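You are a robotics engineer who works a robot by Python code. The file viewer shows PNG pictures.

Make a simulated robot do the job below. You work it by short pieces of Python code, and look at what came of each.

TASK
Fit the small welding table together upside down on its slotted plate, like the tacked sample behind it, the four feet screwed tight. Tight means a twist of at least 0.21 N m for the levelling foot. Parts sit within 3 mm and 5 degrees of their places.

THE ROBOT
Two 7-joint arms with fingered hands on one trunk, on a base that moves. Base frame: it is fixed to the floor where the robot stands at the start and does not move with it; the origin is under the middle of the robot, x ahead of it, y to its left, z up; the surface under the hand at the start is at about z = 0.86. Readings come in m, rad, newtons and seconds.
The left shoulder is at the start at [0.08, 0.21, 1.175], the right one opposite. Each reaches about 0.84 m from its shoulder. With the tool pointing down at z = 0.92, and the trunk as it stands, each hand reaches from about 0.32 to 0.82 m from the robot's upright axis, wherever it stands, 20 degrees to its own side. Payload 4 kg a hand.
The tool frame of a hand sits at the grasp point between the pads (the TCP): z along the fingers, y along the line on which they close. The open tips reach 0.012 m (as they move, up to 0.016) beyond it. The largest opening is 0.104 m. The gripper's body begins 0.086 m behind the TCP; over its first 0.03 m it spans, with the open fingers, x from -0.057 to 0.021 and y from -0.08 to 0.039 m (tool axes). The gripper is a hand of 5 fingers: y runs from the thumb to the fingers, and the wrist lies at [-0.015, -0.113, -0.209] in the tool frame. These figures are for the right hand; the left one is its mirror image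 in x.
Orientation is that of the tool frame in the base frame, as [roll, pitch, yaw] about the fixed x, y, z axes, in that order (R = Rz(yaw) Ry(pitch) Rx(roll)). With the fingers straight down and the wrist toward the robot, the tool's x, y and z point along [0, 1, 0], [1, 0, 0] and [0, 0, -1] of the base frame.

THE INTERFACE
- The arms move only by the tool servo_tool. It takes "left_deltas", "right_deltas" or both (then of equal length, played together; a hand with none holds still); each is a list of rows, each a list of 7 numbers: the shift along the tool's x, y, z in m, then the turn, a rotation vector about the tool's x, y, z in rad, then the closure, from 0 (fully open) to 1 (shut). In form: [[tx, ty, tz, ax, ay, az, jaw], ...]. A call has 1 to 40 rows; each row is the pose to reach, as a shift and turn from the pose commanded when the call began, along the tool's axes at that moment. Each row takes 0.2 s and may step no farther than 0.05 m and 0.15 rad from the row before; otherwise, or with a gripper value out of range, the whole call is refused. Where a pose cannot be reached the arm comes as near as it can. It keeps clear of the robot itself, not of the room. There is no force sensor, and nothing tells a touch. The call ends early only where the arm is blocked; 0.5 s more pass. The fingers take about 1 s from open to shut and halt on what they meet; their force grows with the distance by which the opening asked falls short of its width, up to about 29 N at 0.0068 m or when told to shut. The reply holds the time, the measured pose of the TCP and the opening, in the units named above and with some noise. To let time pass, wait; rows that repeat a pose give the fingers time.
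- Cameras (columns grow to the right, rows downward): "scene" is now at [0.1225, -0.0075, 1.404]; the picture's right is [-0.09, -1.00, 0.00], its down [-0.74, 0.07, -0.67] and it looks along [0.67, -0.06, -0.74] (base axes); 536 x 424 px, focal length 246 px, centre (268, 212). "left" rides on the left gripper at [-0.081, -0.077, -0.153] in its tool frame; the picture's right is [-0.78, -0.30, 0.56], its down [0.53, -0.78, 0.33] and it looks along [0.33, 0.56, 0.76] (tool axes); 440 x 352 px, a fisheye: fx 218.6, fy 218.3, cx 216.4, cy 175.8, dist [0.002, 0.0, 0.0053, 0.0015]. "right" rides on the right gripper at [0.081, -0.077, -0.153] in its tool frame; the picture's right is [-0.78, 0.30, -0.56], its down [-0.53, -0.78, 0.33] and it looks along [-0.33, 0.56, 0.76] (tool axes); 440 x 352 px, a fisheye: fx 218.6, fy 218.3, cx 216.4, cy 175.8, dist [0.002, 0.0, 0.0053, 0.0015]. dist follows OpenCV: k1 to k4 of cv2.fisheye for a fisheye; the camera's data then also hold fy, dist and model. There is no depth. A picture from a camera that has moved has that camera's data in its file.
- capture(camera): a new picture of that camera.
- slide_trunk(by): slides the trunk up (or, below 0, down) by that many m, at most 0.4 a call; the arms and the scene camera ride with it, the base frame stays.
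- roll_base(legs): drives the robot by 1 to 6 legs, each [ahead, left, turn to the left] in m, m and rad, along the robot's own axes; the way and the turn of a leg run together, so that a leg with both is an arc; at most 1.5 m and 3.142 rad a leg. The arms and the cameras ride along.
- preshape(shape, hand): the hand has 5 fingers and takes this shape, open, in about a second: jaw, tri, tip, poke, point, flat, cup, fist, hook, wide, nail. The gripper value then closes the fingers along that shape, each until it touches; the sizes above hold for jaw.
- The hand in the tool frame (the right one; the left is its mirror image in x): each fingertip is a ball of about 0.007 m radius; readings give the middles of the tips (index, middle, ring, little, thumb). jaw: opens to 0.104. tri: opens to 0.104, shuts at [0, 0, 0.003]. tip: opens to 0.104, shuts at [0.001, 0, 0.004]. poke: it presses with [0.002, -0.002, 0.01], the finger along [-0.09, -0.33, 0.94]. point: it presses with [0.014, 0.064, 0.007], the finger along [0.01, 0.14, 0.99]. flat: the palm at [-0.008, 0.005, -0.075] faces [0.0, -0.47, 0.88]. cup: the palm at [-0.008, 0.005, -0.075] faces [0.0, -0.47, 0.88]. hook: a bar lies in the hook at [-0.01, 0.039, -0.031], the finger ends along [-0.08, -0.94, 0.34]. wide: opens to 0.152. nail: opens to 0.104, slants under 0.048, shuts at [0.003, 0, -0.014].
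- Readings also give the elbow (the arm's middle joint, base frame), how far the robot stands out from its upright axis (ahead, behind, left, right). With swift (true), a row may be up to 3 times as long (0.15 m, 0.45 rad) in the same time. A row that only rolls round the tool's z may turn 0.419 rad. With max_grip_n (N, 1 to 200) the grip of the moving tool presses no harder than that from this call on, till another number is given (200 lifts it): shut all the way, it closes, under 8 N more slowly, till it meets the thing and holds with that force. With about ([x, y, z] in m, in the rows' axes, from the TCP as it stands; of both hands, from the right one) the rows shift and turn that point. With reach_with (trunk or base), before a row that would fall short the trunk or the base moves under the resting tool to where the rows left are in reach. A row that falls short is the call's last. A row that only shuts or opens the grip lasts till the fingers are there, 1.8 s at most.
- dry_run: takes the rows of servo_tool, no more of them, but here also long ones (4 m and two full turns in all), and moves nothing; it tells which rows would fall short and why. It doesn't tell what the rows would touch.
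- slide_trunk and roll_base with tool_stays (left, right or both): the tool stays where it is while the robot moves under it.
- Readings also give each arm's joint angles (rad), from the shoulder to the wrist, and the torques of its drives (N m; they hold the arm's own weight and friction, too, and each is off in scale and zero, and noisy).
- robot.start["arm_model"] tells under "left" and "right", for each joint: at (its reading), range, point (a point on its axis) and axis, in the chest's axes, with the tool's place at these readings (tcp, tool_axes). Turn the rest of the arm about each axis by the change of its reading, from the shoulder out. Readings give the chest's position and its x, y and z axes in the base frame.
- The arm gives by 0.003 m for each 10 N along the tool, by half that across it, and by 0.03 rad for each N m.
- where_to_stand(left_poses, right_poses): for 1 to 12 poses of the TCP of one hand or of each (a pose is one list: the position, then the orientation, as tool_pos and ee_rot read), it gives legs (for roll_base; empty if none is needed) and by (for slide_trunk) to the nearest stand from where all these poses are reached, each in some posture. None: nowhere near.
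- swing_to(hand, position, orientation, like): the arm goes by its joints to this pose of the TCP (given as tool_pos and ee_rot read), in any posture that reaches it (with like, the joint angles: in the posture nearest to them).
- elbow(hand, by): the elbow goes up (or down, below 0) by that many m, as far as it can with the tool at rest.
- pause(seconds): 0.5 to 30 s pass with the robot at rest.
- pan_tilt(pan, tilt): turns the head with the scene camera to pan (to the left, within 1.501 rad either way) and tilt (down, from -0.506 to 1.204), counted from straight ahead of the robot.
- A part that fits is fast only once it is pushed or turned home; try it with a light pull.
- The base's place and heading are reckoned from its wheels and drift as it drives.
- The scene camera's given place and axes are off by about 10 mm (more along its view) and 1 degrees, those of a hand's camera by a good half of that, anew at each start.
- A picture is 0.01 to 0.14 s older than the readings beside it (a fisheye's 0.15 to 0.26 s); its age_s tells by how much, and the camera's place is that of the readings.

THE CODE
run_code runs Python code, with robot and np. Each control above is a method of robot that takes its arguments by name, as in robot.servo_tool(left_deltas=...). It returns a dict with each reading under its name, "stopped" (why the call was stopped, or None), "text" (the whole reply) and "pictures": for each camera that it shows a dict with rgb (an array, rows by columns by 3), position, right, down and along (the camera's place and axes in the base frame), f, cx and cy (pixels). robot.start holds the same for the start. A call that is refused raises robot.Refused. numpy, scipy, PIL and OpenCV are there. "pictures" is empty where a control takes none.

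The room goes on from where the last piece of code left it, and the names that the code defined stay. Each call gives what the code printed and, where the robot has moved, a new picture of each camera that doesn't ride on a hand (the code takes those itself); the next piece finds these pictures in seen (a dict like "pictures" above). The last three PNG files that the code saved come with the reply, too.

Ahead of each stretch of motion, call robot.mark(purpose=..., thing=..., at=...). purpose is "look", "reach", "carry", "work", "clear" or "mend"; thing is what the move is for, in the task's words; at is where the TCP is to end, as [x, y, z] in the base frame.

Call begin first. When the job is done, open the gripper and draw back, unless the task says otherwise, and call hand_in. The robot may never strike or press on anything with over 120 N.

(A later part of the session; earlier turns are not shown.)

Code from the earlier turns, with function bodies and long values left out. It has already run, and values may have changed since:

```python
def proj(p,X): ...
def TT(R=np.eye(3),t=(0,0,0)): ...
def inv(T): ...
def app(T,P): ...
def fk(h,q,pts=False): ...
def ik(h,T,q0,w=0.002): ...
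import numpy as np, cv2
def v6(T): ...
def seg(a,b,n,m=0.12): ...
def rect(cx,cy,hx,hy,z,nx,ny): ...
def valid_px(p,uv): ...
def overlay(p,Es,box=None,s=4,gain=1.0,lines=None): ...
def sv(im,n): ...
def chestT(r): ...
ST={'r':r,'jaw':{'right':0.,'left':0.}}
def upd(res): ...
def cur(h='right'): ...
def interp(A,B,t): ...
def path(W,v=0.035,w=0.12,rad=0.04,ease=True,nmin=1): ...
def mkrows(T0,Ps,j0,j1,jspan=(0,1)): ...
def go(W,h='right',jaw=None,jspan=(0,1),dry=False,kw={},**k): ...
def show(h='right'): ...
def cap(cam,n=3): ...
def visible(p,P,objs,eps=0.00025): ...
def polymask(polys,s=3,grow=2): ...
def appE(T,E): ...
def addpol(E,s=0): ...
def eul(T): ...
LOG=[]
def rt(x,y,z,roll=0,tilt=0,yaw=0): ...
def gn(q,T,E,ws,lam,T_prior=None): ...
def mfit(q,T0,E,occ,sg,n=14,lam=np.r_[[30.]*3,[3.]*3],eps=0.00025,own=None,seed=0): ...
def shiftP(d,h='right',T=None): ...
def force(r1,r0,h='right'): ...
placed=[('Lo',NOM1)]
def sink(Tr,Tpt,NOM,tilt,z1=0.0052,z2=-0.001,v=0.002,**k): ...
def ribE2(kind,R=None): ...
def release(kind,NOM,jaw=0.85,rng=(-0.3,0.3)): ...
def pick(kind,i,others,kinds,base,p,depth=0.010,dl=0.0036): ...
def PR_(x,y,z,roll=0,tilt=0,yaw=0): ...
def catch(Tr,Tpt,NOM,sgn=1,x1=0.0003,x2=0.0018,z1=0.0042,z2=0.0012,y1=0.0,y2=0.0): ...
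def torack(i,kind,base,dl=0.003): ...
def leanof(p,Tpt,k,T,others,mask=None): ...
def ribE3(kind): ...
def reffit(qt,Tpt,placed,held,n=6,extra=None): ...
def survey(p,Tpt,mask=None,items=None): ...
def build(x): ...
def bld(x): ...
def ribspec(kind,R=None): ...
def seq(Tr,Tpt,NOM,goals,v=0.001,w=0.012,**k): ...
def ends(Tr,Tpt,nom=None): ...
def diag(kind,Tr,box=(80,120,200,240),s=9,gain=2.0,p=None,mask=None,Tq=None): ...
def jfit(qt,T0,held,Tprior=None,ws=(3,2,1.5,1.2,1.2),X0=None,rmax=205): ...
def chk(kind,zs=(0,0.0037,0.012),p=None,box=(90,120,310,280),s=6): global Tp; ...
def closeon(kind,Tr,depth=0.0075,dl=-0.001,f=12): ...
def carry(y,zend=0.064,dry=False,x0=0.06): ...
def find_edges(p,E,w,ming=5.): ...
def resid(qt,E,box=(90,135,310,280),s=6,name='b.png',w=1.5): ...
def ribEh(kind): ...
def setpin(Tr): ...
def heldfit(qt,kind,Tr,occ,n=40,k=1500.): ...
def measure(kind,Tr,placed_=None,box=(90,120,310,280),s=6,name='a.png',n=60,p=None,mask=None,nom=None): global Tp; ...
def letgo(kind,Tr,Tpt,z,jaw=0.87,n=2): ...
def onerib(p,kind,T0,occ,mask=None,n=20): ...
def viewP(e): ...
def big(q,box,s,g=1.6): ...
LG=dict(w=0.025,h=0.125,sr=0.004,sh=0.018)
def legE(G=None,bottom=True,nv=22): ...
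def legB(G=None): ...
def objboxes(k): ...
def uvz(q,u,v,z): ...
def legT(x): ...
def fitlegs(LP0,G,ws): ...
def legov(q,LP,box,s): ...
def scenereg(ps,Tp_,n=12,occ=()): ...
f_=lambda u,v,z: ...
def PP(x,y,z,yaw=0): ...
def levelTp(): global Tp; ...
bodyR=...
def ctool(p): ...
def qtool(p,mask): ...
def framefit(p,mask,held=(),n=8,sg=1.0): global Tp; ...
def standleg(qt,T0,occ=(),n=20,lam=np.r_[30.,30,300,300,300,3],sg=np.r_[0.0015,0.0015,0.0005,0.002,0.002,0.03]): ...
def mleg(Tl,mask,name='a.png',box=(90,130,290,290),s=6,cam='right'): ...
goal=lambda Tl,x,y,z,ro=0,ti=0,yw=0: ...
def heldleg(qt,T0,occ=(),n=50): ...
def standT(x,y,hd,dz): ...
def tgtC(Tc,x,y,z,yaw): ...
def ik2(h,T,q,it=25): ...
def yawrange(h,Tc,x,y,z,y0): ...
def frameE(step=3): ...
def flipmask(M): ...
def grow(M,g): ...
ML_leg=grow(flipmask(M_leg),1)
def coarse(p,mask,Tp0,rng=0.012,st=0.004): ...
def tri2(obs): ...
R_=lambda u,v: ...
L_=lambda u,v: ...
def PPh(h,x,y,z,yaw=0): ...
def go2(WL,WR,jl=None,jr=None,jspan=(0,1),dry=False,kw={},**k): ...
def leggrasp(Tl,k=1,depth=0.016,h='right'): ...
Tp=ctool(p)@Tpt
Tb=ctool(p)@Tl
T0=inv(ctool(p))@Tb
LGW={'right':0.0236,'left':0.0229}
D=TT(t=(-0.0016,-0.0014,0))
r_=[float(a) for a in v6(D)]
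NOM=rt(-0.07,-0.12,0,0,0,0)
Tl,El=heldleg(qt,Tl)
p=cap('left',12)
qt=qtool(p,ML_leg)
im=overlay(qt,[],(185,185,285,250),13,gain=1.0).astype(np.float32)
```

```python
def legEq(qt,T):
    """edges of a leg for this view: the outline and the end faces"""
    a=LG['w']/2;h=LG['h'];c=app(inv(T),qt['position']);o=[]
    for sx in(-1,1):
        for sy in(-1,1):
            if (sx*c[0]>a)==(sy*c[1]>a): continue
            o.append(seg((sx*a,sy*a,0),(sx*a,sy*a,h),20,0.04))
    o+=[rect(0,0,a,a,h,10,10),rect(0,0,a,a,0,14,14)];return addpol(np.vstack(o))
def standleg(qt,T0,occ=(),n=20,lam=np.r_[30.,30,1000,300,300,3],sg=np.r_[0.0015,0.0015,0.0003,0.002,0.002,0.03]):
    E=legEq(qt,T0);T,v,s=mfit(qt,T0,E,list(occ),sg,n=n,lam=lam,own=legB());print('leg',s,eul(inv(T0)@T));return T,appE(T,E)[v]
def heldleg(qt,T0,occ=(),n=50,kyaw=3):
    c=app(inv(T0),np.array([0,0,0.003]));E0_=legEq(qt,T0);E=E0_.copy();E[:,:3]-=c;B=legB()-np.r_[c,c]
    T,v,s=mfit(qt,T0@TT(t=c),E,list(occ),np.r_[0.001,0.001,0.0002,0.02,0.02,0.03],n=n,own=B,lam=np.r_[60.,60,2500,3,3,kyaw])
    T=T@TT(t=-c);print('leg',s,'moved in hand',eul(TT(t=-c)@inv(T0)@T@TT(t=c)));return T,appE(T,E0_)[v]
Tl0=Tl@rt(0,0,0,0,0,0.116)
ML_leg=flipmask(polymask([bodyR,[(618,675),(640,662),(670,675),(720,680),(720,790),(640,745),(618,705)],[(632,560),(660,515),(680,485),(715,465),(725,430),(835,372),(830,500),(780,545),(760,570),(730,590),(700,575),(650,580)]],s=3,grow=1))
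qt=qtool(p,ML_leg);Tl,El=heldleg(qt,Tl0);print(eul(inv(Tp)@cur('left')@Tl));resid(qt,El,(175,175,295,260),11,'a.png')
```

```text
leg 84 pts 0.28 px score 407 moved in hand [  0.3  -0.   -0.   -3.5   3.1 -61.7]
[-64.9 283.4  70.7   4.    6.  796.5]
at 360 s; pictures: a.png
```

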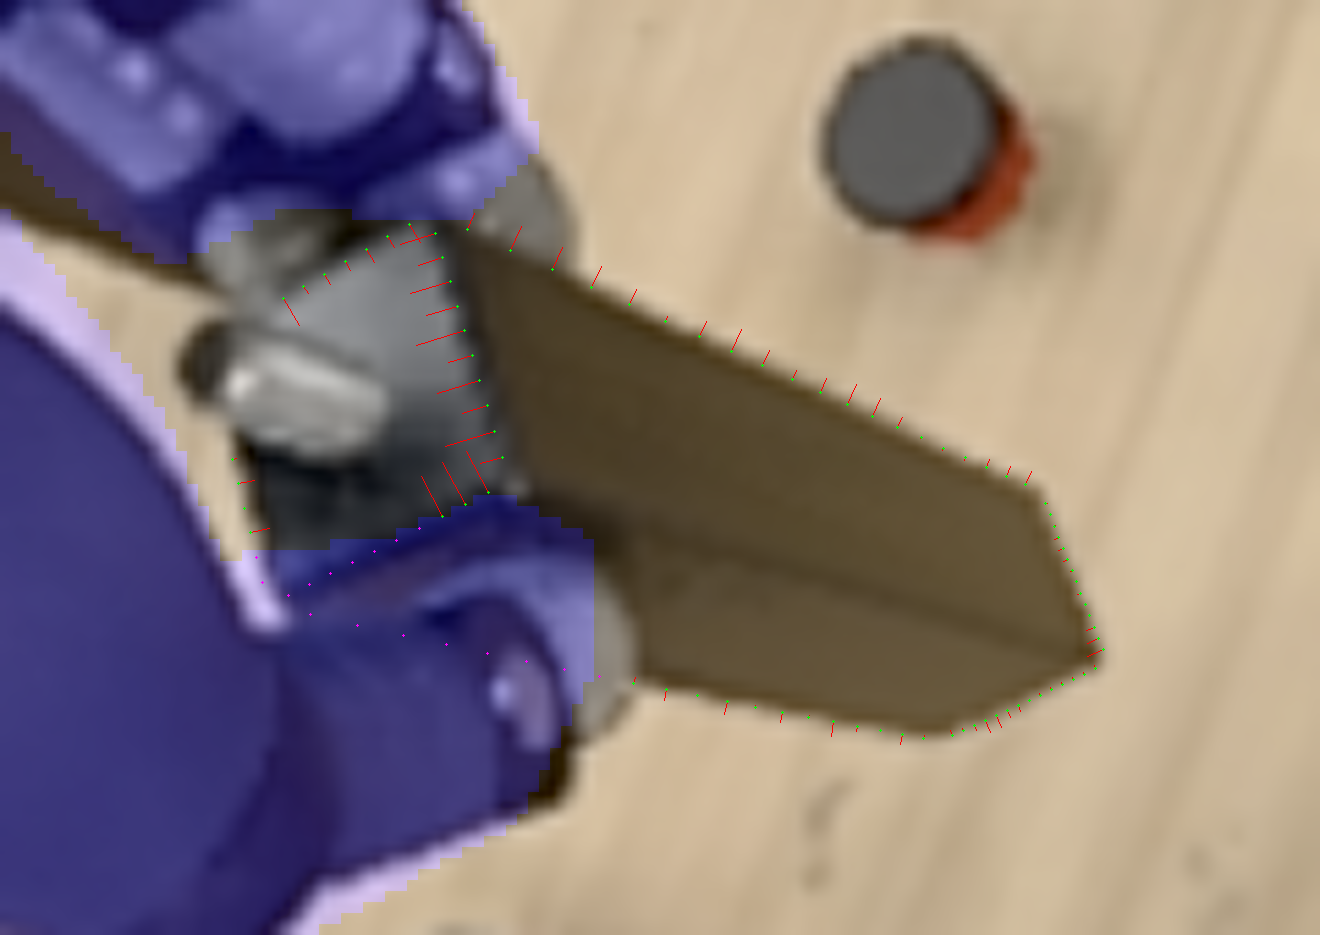

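```python
import inspect
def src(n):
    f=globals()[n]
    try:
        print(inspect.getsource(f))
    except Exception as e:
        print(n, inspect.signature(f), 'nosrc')
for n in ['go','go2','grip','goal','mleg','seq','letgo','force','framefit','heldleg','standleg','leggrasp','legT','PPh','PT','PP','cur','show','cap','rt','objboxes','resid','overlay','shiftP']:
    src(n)
show('left'); show('right')
```

```text
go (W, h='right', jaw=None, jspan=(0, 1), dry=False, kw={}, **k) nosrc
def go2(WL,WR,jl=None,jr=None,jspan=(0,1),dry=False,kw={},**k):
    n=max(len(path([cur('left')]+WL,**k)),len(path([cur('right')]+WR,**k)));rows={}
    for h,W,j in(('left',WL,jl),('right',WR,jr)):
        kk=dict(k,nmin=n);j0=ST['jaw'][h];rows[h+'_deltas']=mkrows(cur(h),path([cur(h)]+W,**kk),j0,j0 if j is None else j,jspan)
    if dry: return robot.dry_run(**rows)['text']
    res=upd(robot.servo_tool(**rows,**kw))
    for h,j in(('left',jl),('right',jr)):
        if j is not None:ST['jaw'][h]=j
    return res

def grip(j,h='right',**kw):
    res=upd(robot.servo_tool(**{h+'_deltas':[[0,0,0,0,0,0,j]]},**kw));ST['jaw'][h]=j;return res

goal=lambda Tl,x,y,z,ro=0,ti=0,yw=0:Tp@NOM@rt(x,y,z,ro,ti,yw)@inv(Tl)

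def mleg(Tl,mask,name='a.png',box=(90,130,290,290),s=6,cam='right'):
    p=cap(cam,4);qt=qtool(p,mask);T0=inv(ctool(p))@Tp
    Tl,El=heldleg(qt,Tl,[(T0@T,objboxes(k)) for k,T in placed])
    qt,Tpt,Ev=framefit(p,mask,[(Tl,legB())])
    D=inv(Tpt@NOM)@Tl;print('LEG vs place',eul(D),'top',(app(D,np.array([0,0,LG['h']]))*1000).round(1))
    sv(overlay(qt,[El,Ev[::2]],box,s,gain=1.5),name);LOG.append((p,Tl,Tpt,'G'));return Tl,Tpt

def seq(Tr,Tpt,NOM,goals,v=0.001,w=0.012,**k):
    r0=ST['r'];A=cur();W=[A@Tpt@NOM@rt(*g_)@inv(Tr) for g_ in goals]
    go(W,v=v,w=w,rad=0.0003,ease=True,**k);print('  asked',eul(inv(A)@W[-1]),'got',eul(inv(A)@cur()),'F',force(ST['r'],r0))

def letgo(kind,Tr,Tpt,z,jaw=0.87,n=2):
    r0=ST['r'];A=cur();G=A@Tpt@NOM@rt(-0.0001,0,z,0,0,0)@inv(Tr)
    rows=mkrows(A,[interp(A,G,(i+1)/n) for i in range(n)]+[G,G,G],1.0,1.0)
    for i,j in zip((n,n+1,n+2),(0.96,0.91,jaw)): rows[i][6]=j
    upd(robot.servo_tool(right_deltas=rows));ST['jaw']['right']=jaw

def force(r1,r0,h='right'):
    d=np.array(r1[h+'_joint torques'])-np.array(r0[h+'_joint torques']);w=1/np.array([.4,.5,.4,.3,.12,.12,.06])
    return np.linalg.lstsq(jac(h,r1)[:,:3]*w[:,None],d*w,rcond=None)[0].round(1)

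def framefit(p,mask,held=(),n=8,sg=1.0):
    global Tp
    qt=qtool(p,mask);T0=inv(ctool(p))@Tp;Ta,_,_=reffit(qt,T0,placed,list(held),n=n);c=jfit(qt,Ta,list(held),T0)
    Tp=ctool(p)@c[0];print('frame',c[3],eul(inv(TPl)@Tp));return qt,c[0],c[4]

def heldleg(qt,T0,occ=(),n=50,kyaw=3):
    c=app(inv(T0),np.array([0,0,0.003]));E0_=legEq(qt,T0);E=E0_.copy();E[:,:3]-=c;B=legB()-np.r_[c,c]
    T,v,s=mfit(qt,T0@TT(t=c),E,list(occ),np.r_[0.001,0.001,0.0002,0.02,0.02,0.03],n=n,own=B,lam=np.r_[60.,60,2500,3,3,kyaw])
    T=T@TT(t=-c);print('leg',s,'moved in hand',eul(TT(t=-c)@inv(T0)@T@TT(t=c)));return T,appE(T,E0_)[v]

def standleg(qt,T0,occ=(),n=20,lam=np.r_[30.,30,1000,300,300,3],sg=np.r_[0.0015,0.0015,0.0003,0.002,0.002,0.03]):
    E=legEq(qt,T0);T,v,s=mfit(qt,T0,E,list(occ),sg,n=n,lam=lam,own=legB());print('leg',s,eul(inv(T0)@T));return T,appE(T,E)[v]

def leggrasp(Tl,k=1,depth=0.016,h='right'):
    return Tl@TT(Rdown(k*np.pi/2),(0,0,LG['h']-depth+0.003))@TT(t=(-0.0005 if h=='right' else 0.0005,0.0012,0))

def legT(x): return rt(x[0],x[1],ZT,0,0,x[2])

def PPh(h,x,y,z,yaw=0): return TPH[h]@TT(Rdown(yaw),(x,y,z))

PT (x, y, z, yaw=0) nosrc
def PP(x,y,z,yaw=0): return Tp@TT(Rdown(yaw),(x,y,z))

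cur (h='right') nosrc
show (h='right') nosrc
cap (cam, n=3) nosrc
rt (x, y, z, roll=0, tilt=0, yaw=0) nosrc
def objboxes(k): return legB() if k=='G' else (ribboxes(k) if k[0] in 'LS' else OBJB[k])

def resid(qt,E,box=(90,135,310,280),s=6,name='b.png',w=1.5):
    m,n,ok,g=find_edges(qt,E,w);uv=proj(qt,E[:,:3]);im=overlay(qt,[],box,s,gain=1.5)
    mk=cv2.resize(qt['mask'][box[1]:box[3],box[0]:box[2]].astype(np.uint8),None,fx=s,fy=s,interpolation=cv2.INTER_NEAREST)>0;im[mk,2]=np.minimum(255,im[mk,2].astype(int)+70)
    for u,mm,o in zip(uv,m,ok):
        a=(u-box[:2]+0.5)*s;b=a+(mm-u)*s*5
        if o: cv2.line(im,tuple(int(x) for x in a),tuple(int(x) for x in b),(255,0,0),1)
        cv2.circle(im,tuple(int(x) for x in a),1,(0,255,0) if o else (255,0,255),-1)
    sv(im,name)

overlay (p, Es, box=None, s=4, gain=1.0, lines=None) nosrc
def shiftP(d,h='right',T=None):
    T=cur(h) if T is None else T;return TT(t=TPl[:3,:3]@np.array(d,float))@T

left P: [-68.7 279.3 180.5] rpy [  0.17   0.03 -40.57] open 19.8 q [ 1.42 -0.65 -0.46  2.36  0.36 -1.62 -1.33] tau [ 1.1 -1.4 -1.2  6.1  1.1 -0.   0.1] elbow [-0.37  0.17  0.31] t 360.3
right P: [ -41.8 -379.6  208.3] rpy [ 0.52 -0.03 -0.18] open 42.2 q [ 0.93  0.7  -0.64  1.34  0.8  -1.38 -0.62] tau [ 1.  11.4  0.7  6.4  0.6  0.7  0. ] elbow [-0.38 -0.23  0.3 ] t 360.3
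at 360 s; pictures: none, as the robot has not moved
```

```python
print(eul(Tl), LG)
G=goal(Tl,0,0,0.068,0,0,0)
print(eul(inv(Tp)@G), eul(inv(Tp)@cur('left')))
print(eul(inv(Tp)@cur('left')@Tl))
print(go([G],'left',dry=True))
G2=goal(Tl,0,0,0.0,0,0,0)
print(go([G,G2],'left',dry=True))
print(ST['r'].keys())
import dis
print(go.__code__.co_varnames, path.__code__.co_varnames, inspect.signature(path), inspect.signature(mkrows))
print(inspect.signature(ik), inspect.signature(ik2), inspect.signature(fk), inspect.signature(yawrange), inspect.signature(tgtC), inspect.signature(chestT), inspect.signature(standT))
p=cap('scene',2); sv(cv2.resize(p['rgb'],None,fx=2,fy=2,interpolation=cv2.INTER_CUBIC),'a.png')
```

```text
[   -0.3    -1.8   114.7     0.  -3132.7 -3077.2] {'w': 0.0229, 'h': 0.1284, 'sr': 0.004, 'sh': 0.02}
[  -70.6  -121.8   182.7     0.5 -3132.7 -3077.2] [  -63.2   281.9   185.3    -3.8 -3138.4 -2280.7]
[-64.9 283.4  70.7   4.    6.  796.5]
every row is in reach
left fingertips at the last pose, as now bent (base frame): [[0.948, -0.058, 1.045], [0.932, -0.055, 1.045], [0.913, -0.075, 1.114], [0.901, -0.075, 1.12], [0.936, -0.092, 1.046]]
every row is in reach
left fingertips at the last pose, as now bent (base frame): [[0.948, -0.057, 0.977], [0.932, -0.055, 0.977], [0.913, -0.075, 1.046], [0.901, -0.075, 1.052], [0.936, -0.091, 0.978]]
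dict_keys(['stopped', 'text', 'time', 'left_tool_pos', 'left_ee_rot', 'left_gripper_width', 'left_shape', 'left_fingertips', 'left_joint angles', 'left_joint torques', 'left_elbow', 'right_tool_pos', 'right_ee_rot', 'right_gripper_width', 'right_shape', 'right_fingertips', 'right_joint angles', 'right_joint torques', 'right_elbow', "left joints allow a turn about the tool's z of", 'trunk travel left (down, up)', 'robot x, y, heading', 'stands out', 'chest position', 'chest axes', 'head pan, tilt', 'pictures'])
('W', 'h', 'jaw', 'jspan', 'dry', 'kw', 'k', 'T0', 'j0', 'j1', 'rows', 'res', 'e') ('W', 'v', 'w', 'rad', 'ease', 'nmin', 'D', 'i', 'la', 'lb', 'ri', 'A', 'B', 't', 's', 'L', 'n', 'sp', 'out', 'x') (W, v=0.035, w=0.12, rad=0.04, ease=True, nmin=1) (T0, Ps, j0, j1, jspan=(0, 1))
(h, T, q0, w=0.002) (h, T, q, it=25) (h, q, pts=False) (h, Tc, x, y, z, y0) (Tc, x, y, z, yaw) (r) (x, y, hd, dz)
at 360 s; pictures: scene, a.png
```

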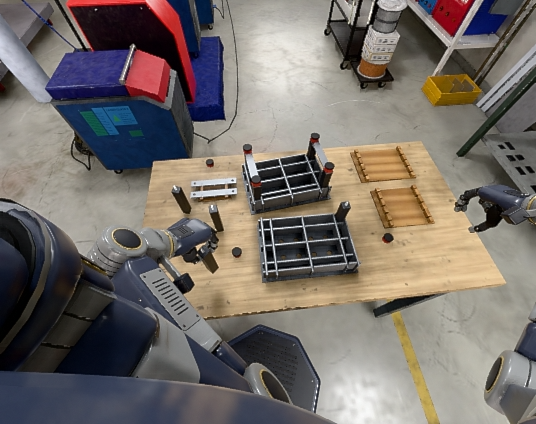

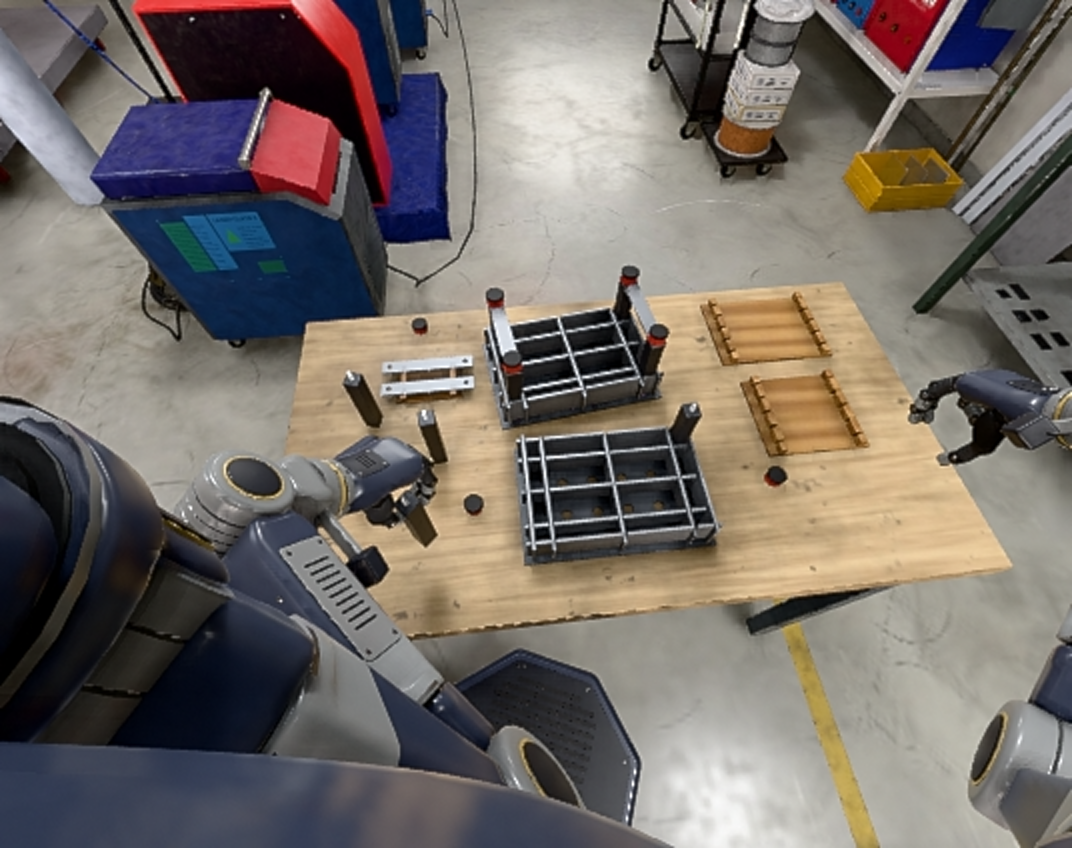

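```python
robot.mark(purpose='carry',thing='leg',at=list(goal(Tl,0,0,0,0,0,0)[:3,3]))
G=goal(Tl,0,0,0.068,0,0,0)
Gm=interp(cur('left'),G,0.5); Gm=shiftP((0,0,0.006),'left',Gm)
go([Gm,G],'left',v=0.035,w=0.12,rad=0.08)
show('left')
p=cap('left',4)
qt=qtool(p,ML_leg);T0=inv(ctool(p))@Tp
Ef=appE(T0,frameE())
sv(overlay(qt,[Ef[::2],appE(Tl,legEq(qt,Tl))],(100,90,380,320),4,gain=1.5),'a.png')
sv(cv2.resize(p['rgb'],None,fx=2,fy=2,interpolation=cv2.INTER_CUBIC),'b.png')
```

```text
left P: [ -74.2 -124.8  180.3] rpy [  0.86  -0.09 -86.19] open 19.7 q [ 1.66 -0.92 -1.73  1.46 -0.34 -1.29 -1.1 ] tau [  1.2 -11.2  -4.2   4.8   1.    0.3   0.1] elbow [-0.34  0.11  0.36] t 363.6
at 364 s; pictures: scene, a.png, b.png
```

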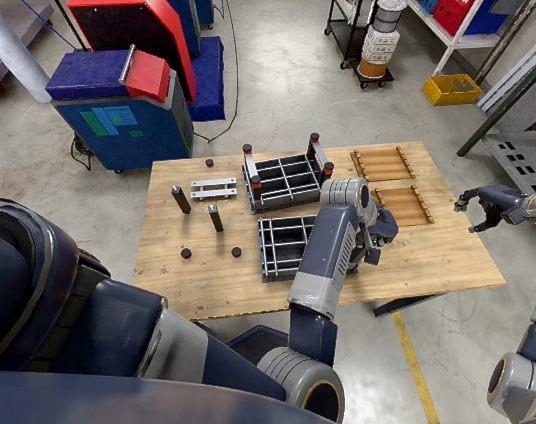

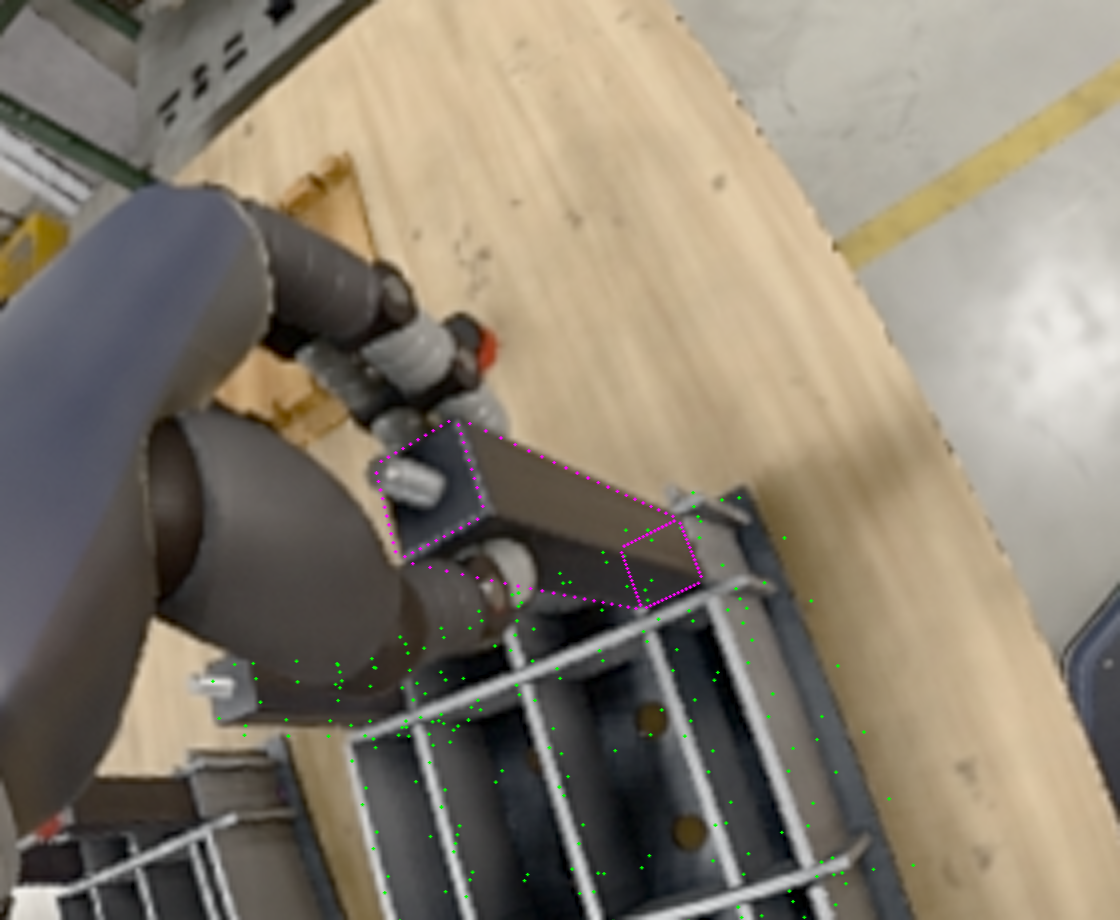

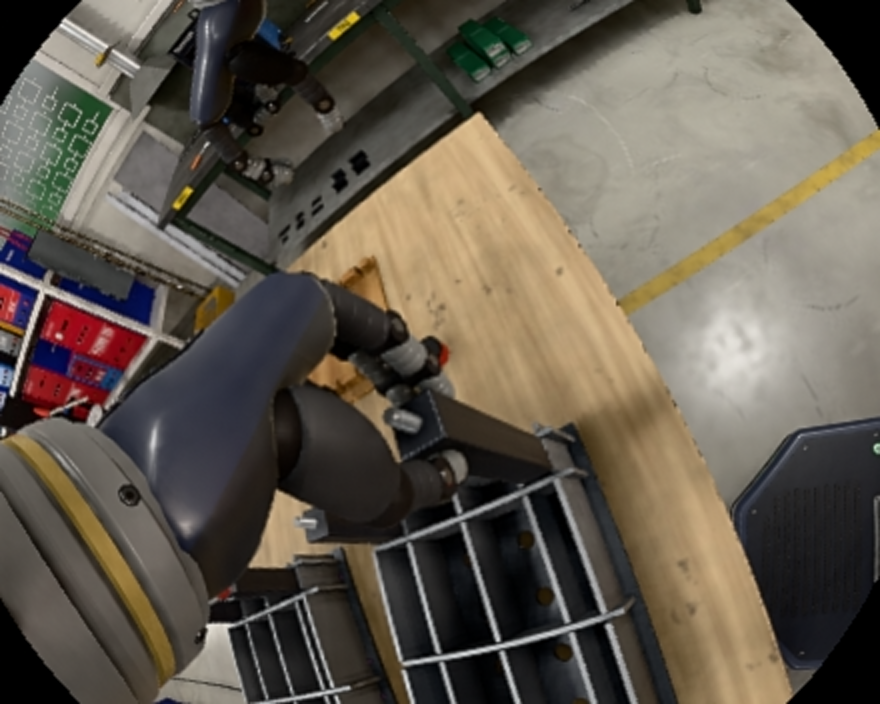

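```python
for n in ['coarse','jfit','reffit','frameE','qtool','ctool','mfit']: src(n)
Tp_bak=Tp.copy()
Tl2,Tpt=mleg(Tl,ML_leg,cam='left',box=(140,170,340,350),s=6)
```

```text
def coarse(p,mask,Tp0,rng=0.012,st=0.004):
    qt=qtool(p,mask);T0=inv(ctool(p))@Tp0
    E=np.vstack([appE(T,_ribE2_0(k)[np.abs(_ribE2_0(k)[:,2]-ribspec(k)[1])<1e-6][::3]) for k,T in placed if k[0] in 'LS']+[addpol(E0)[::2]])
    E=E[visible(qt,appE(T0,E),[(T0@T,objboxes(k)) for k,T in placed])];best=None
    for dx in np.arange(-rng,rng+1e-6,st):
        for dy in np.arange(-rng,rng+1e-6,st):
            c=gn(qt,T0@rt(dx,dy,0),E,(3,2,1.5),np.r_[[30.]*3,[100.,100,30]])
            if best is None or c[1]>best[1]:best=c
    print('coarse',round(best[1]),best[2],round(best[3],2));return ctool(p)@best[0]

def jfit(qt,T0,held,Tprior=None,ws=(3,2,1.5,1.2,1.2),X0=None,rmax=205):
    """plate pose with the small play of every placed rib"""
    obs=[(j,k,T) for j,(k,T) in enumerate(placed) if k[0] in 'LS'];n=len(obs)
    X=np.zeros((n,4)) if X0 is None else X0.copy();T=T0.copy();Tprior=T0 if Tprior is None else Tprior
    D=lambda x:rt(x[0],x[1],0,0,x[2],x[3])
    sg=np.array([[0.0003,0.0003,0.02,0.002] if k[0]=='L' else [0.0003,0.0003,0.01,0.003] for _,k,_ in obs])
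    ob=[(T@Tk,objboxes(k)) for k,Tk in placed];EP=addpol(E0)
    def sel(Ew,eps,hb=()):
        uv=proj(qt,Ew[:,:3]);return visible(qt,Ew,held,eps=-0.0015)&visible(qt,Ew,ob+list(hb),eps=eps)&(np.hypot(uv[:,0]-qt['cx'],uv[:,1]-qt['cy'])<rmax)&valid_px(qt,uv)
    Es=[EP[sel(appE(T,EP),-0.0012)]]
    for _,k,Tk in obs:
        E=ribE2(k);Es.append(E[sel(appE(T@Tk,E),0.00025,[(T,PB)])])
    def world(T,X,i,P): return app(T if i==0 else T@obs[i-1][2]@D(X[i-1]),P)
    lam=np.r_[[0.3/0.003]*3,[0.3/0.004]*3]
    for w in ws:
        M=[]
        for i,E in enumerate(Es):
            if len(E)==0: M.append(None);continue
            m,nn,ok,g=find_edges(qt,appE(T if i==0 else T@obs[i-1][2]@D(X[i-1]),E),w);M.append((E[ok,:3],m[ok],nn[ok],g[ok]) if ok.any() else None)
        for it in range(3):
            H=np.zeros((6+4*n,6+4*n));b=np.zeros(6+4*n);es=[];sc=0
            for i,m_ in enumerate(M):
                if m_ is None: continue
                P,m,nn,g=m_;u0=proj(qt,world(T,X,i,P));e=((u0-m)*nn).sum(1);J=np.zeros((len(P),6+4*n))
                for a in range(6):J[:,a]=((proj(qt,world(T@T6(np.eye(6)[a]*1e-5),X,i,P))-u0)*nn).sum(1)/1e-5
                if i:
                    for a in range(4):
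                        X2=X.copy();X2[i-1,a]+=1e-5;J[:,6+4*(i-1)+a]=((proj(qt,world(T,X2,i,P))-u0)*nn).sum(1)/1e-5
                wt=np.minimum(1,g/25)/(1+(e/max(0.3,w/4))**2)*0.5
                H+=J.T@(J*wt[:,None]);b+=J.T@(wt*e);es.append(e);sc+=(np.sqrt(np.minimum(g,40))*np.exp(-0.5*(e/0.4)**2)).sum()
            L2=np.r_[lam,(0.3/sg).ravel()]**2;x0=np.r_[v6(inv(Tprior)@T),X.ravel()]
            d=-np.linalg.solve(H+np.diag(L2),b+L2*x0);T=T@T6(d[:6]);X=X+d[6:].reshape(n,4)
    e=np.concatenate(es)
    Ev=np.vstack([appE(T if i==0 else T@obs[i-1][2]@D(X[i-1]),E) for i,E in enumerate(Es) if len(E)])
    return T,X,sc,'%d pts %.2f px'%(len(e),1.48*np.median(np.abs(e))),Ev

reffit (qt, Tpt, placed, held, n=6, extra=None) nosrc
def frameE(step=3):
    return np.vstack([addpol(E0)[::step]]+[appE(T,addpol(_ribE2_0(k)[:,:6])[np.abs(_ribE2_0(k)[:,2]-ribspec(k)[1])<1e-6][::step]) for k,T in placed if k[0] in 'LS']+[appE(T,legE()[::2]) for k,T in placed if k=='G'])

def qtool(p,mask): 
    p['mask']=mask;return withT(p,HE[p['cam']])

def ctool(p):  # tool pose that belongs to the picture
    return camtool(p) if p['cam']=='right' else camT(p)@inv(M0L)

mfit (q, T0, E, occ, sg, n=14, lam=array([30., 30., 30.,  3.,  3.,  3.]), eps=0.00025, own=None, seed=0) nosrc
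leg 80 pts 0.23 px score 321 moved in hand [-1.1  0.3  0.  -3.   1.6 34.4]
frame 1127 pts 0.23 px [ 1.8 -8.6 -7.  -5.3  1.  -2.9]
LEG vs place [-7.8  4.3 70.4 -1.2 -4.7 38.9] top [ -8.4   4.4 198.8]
at 364 s; pictures: a.png
```

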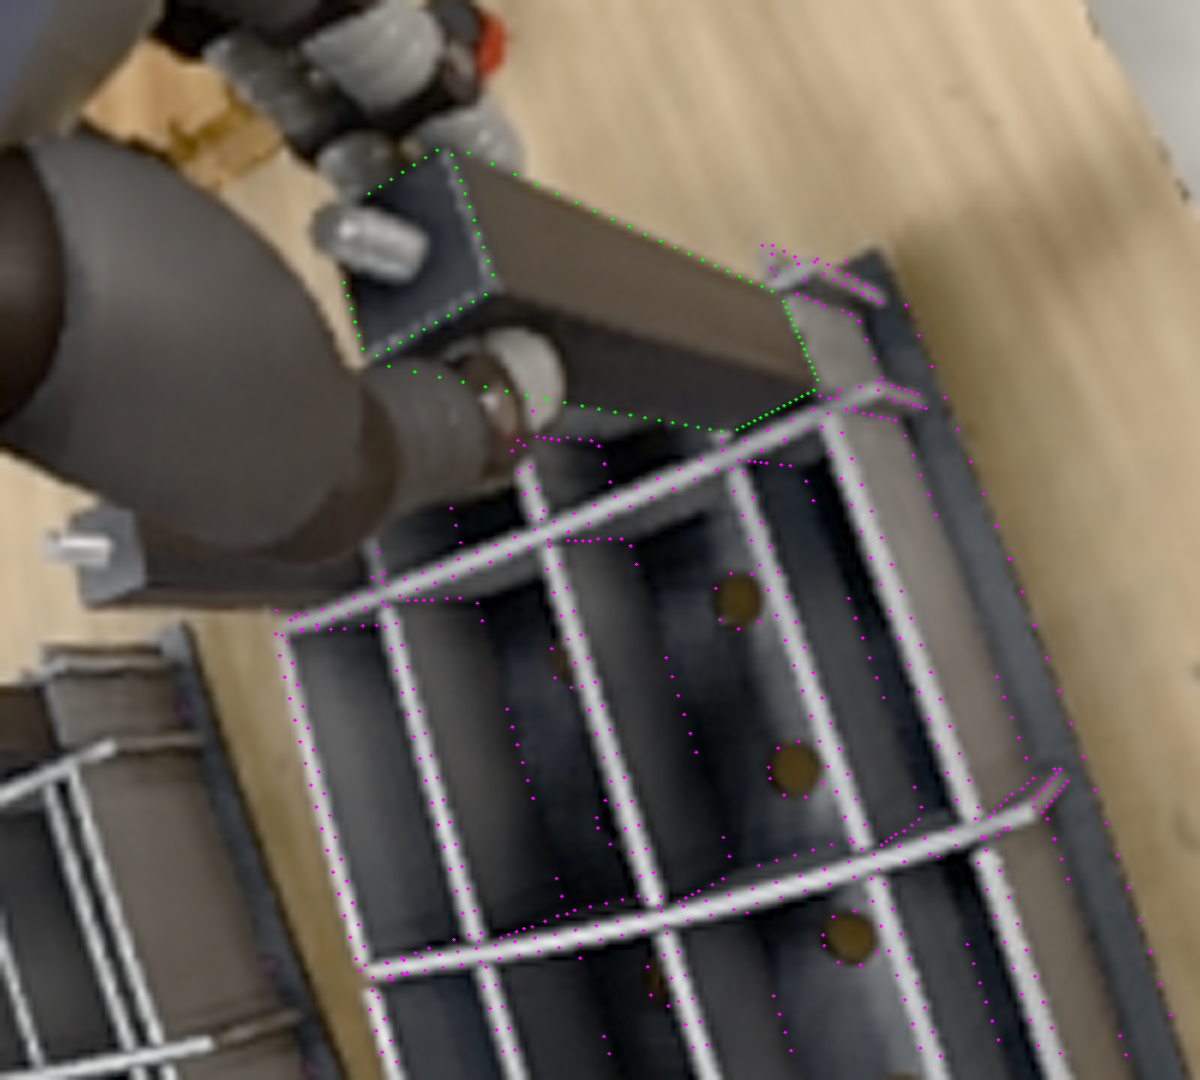

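```python
Tl=Tl2
def seqh(h,Tr,Tpt,NOM,goals,v=0.001,w=0.012,**k):
    r0=ST['r'];A=cur(h);W=[A@Tpt@NOM@rt(*g_)@inv(Tr) for g_ in goals]
    go(W,h,v=v,w=w,rad=0.0003,ease=True,**k);print('  asked',eul(inv(A)@W[-1]),'got',eul(inv(A)@cur(h)),'F',force(ST['r'],r0,h))
seqh('left',Tl,Tpt,NOM,[(0.0015,0.0015,0.060,0,0,0)],v=0.005,w=0.03)
Tl,Tpt=mleg(Tl,ML_leg,cam='left',box=(160,190,320,310),s=7)
```

```text
asked [ 9.3  3.6 10.6  0.7 -4.6 38.9] got [ 9.5  5.1 11.   1.7 -7.  34. ] F [-0.4 -0.5 -0.6]
leg 84 pts 0.21 px score 358 moved in hand [ 0.2 -0.1 -0.  56.4 32.8  3. ]
frame 1122 pts 0.21 px [ 4.1 -6.3 -8.3 -6.5  4.3 -3.1]
LEG vs place [-2.9  5.2 60.9 56.6 29.6  7.2] top [  0.9  -2.  189.1]
at 365 s; pictures: scene, a.png
```

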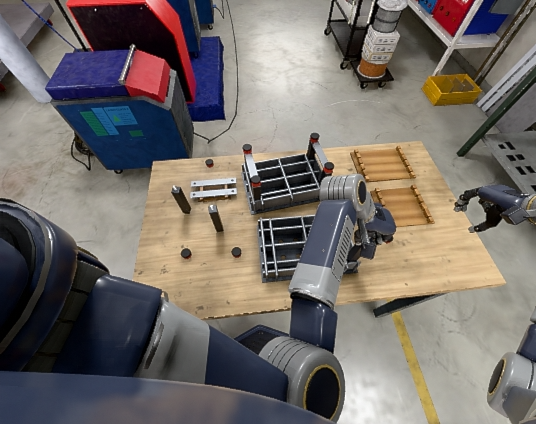

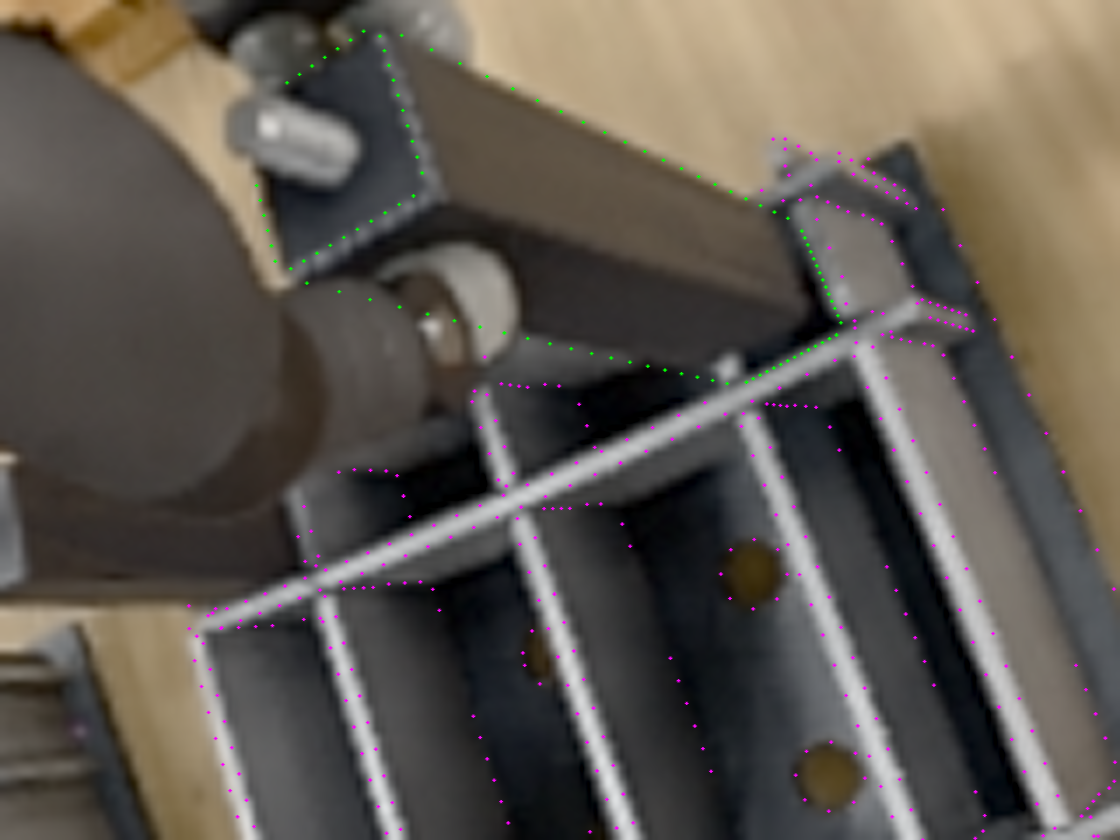

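```python
p=LOG[-1][0];qt=qtool(p,ML_leg)
Tl=Tl2
def heldleg2(qt,T0,occ=(),n=1,kyaw=6,kt=30):
    c=app(inv(T0),np.array([0,0,0.003]));E0_=legEq(qt,T0);E=E0_.copy();E[:,:3]-=c;B=legB()-np.r_[c,c]
    T,v,s=mfit(qt,T0@TT(t=c),E,list(occ),np.r_[0.0003,0.0003,0.0001,0.003,0.003,0.01],n=n,own=B,lam=np.r_[200.,200,2500,kt,kt,kyaw])
    T=T@TT(t=-c);print('leg',s,'moved in hand',eul(TT(t=-c)@inv(T0)@T@TT(t=c)));return T,appE(T,E0_)[v]
T0=inv(ctool(p))@Tp
Tl3,El=heldleg2(qt,Tl,[(T0@T,objboxes(k)) for k,T in placed],n=4)
qt,Tpt,Ev=framefit(p,ML_leg,[(Tl3,legB())])
for T_ in (Tl,Tl3):
    D=inv(Tpt@NOM)@T_;print('LEG vs place',eul(D),'top',(app(D,np.array([0,0,LG['h']]))*1000).round(1))
sv(overlay(qt,[El,Ev[::2]],(220,200,300,270),14,gain=2),'a.png')
sv(overlay(qt,[],(220,200,300,270),14,gain=2.5),'b.png')
```

```text
leg 84 pts 0.26 px score 356 moved in hand [ 0.1 -0.   0.  54.9 31.8  2.9]
frame 1121 pts 0.21 px [ 4.1 -6.3 -8.4 -7.   6.2 -3.3]
LEG vs place [ 0.5 -0.9 60.5  0.8 -5.   4.1] top [ -0.1  -1.  188.9]
LEG vs place [-3.   5.1 60.8 55.7 26.8  7.3] top [  0.5  -2.  189. ]
at 365 s; pictures: a.png, b.png
```

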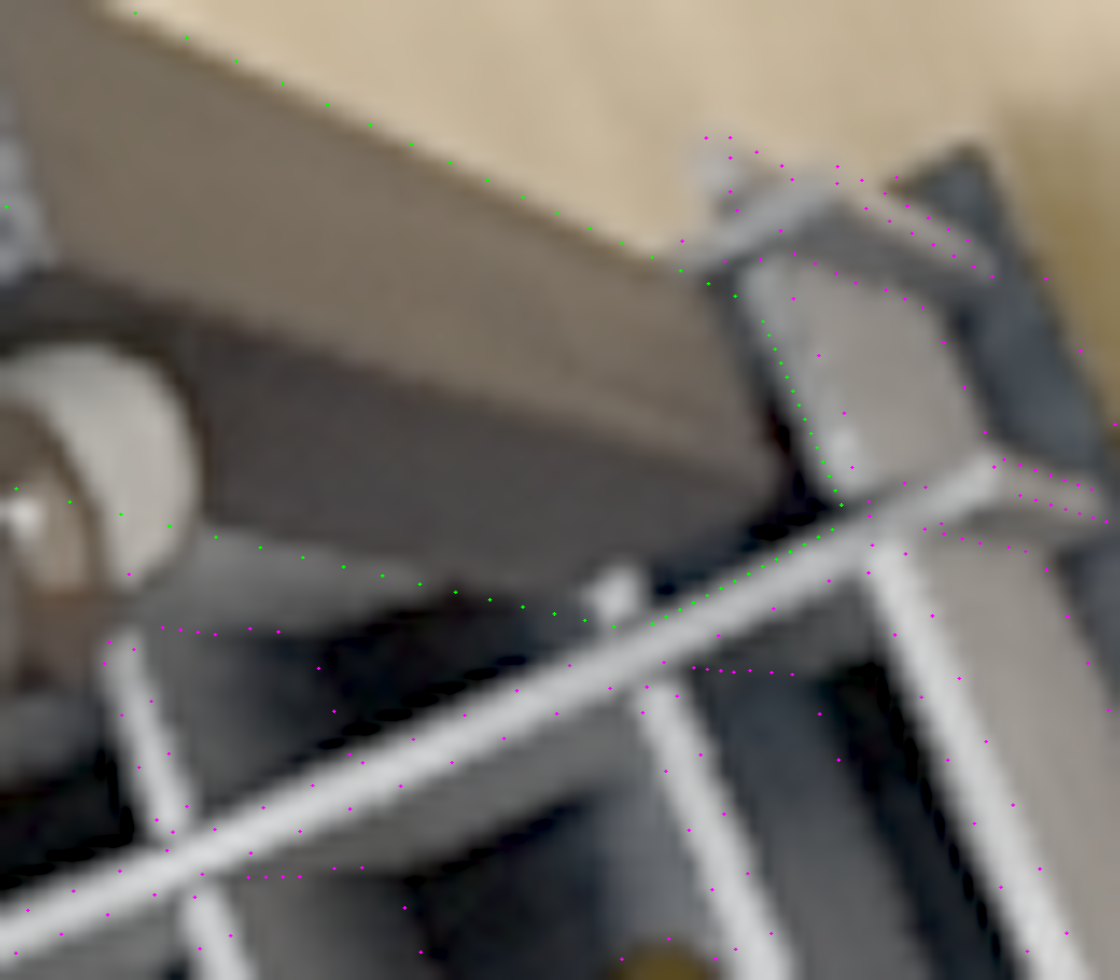

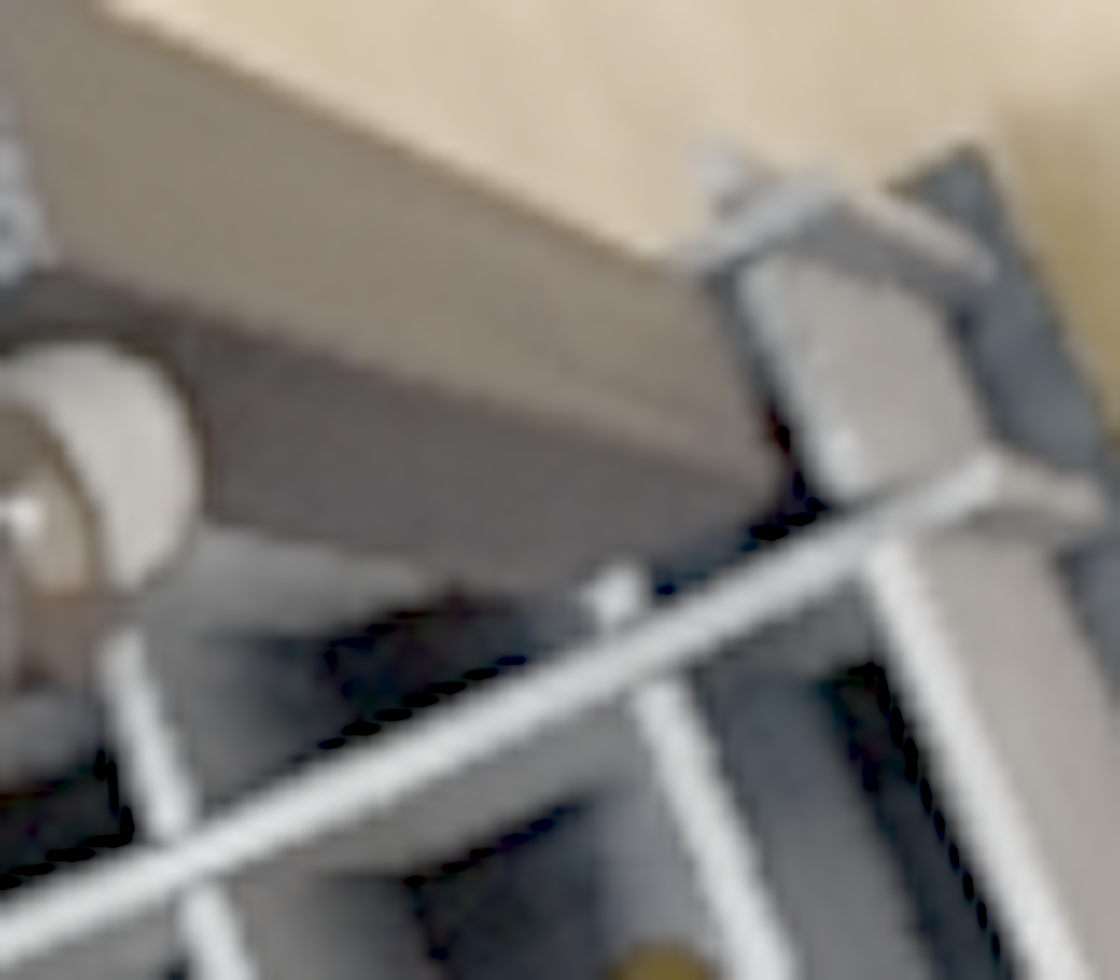

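```python
def heldleg3(qt,T0,occ=(),kyaw=6,kt=20,zmin=0.01,ws=(1.5,1.2,1.2)):
    c=app(inv(T0),np.array([0,0,0.003]));E0_=legEq(qt,T0);E0_=E0_[E0_[:,2]>zmin];E=E0_.copy();E[:,:3]-=c;B=legB()-np.r_[c,c]
    T=T0@TT(t=c);v=visible(qt,appE(T,E),list(occ)+[(T,B)],eps=0.00025)&valid_px(qt,proj(qt,appE(T,E)[:,:3]))
    r=gn(qt,T,E[v],ws,np.r_[200.,200,2500,kt,kt,kyaw]);T=r[0]@TT(t=-c)
    print('leg',r[1:],'moved in hand',eul(TT(t=-c)@inv(T0)@T@TT(t=c)));return T,appE(T,E0_)[v]
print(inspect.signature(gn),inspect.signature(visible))
Tl3,El=heldleg3(qt,Tl,[(Tpt@T,objboxes(k)) for k,T in placed])
for T_ in (Tl,Tl3):
    D=inv(Tpt@NOM)@T_;print('LEG vs place',eul(D),'top',(app(D,np.array([0,0,LG['h']]))*1000).round(1))
sv(overlay(qt,[appE(Tl,legEq(qt,Tl)),El],(185,185,295,265),10,gain=2),'a.png')
```

```text
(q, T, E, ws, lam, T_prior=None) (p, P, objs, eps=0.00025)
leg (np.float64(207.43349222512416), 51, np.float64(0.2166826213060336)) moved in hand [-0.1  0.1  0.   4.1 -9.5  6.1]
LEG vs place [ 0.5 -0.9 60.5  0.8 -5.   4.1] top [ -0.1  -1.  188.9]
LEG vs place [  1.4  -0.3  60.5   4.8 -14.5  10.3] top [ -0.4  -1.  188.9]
at 365 s; pictures: a.png
```

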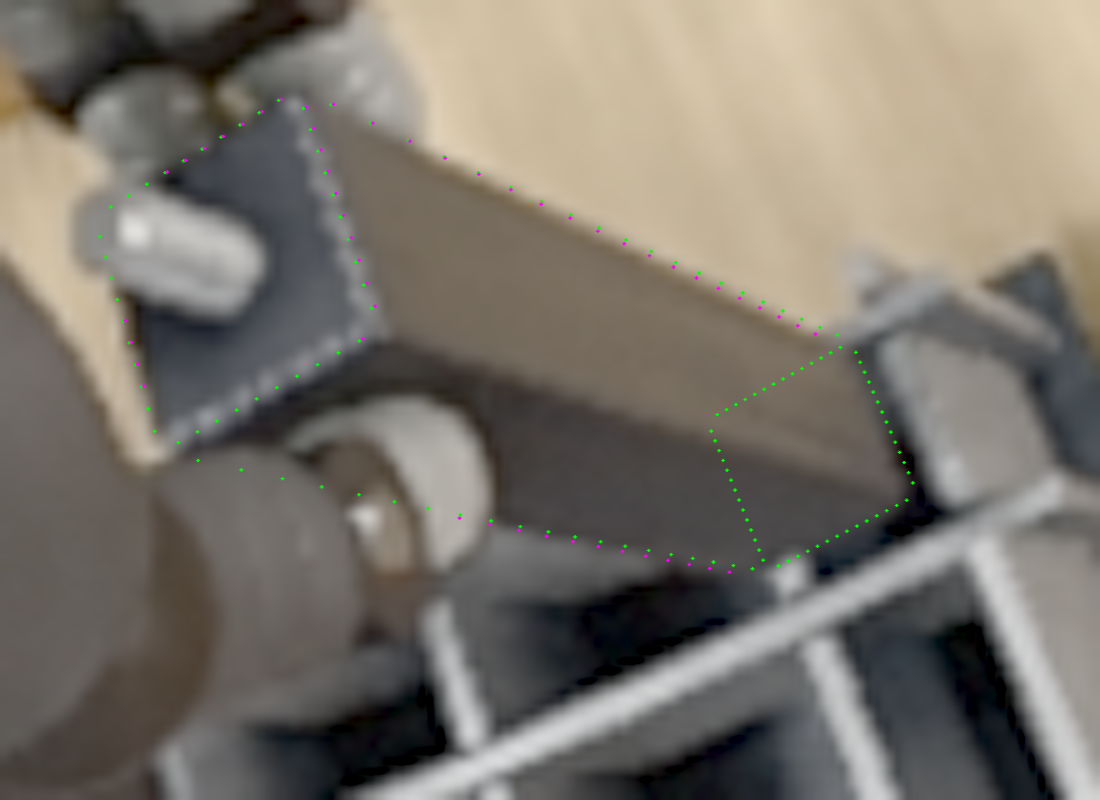

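```python
Tl=interp(Tl,Tl3,0.5)
def mleg3(Tl,mask,cam='left',box=(170,180,310,300),s=8,name='a.png',**k):
    p=cap(cam,4);qt=qtool(p,mask);T0=inv(ctool(p))@Tp
    Tn,El=heldleg3(qt,Tl,[(T0@T,objboxes(k_)) for k_,T in placed],**k)
    qt,Tpt,Ev=framefit(p,mask,[(Tn,legB())])
    for nm,T_ in (('old',Tl),('new',Tn)):
        D=inv(Tpt@NOM)@T_;print(nm,'LEG vs place',eul(D),'top',(app(D,np.array([0,0,LG['h']]))*1000).round(1))
    sv(overlay(qt,[El,Ev[::2]],box,s,gain=1.7),name);LOG.append((p,Tn,Tpt,'G'));return Tn,Tpt
seqh('left',Tl,Tpt,NOM,[(0.0012,0.0015,0.057,0,0,0),(0.0012,0.0015,0.053,0,0,0),(-0.0006,-0.0006,0.0485,0,0,0),(-0.0006,-0.0006,0.036,0,0,0)],v=0.0025)
Tn,Tpt=mleg3(Tl,ML_leg)
```

```text
off target (tool axes) [ 0.0011 -0.0004 -0.0084 -0.0106  0.0048  0.0008]
  asked [-0.8 -0.3 24.5 -2.7 -9.8  7.2] got [  0.4  -0.7  16.1 -13.2  -5.    7.9] F [ -0.2  -1.1 -14.2]
leg (np.float64(140.46858366976454), 33, np.float64(0.16798921742151468)) moved in hand [  1.9   0.6   0.   -1.   10.  -11.1]
frame 1062 pts 0.22 px [ 4.6 -6.8 -8.4 -7.4  7.6 -3.2]
old LEG vs place [  0.4  -3.6  43.5 -10.6  -5.2  -0.6] top [ -0.3  -2.2 171.9]
new LEG vs place [  1.2  -3.1  43.5 -11.5   4.7 -11.7] top [  1.8  -1.6 171.9]
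at 368 s; pictures: scene, a.png
```

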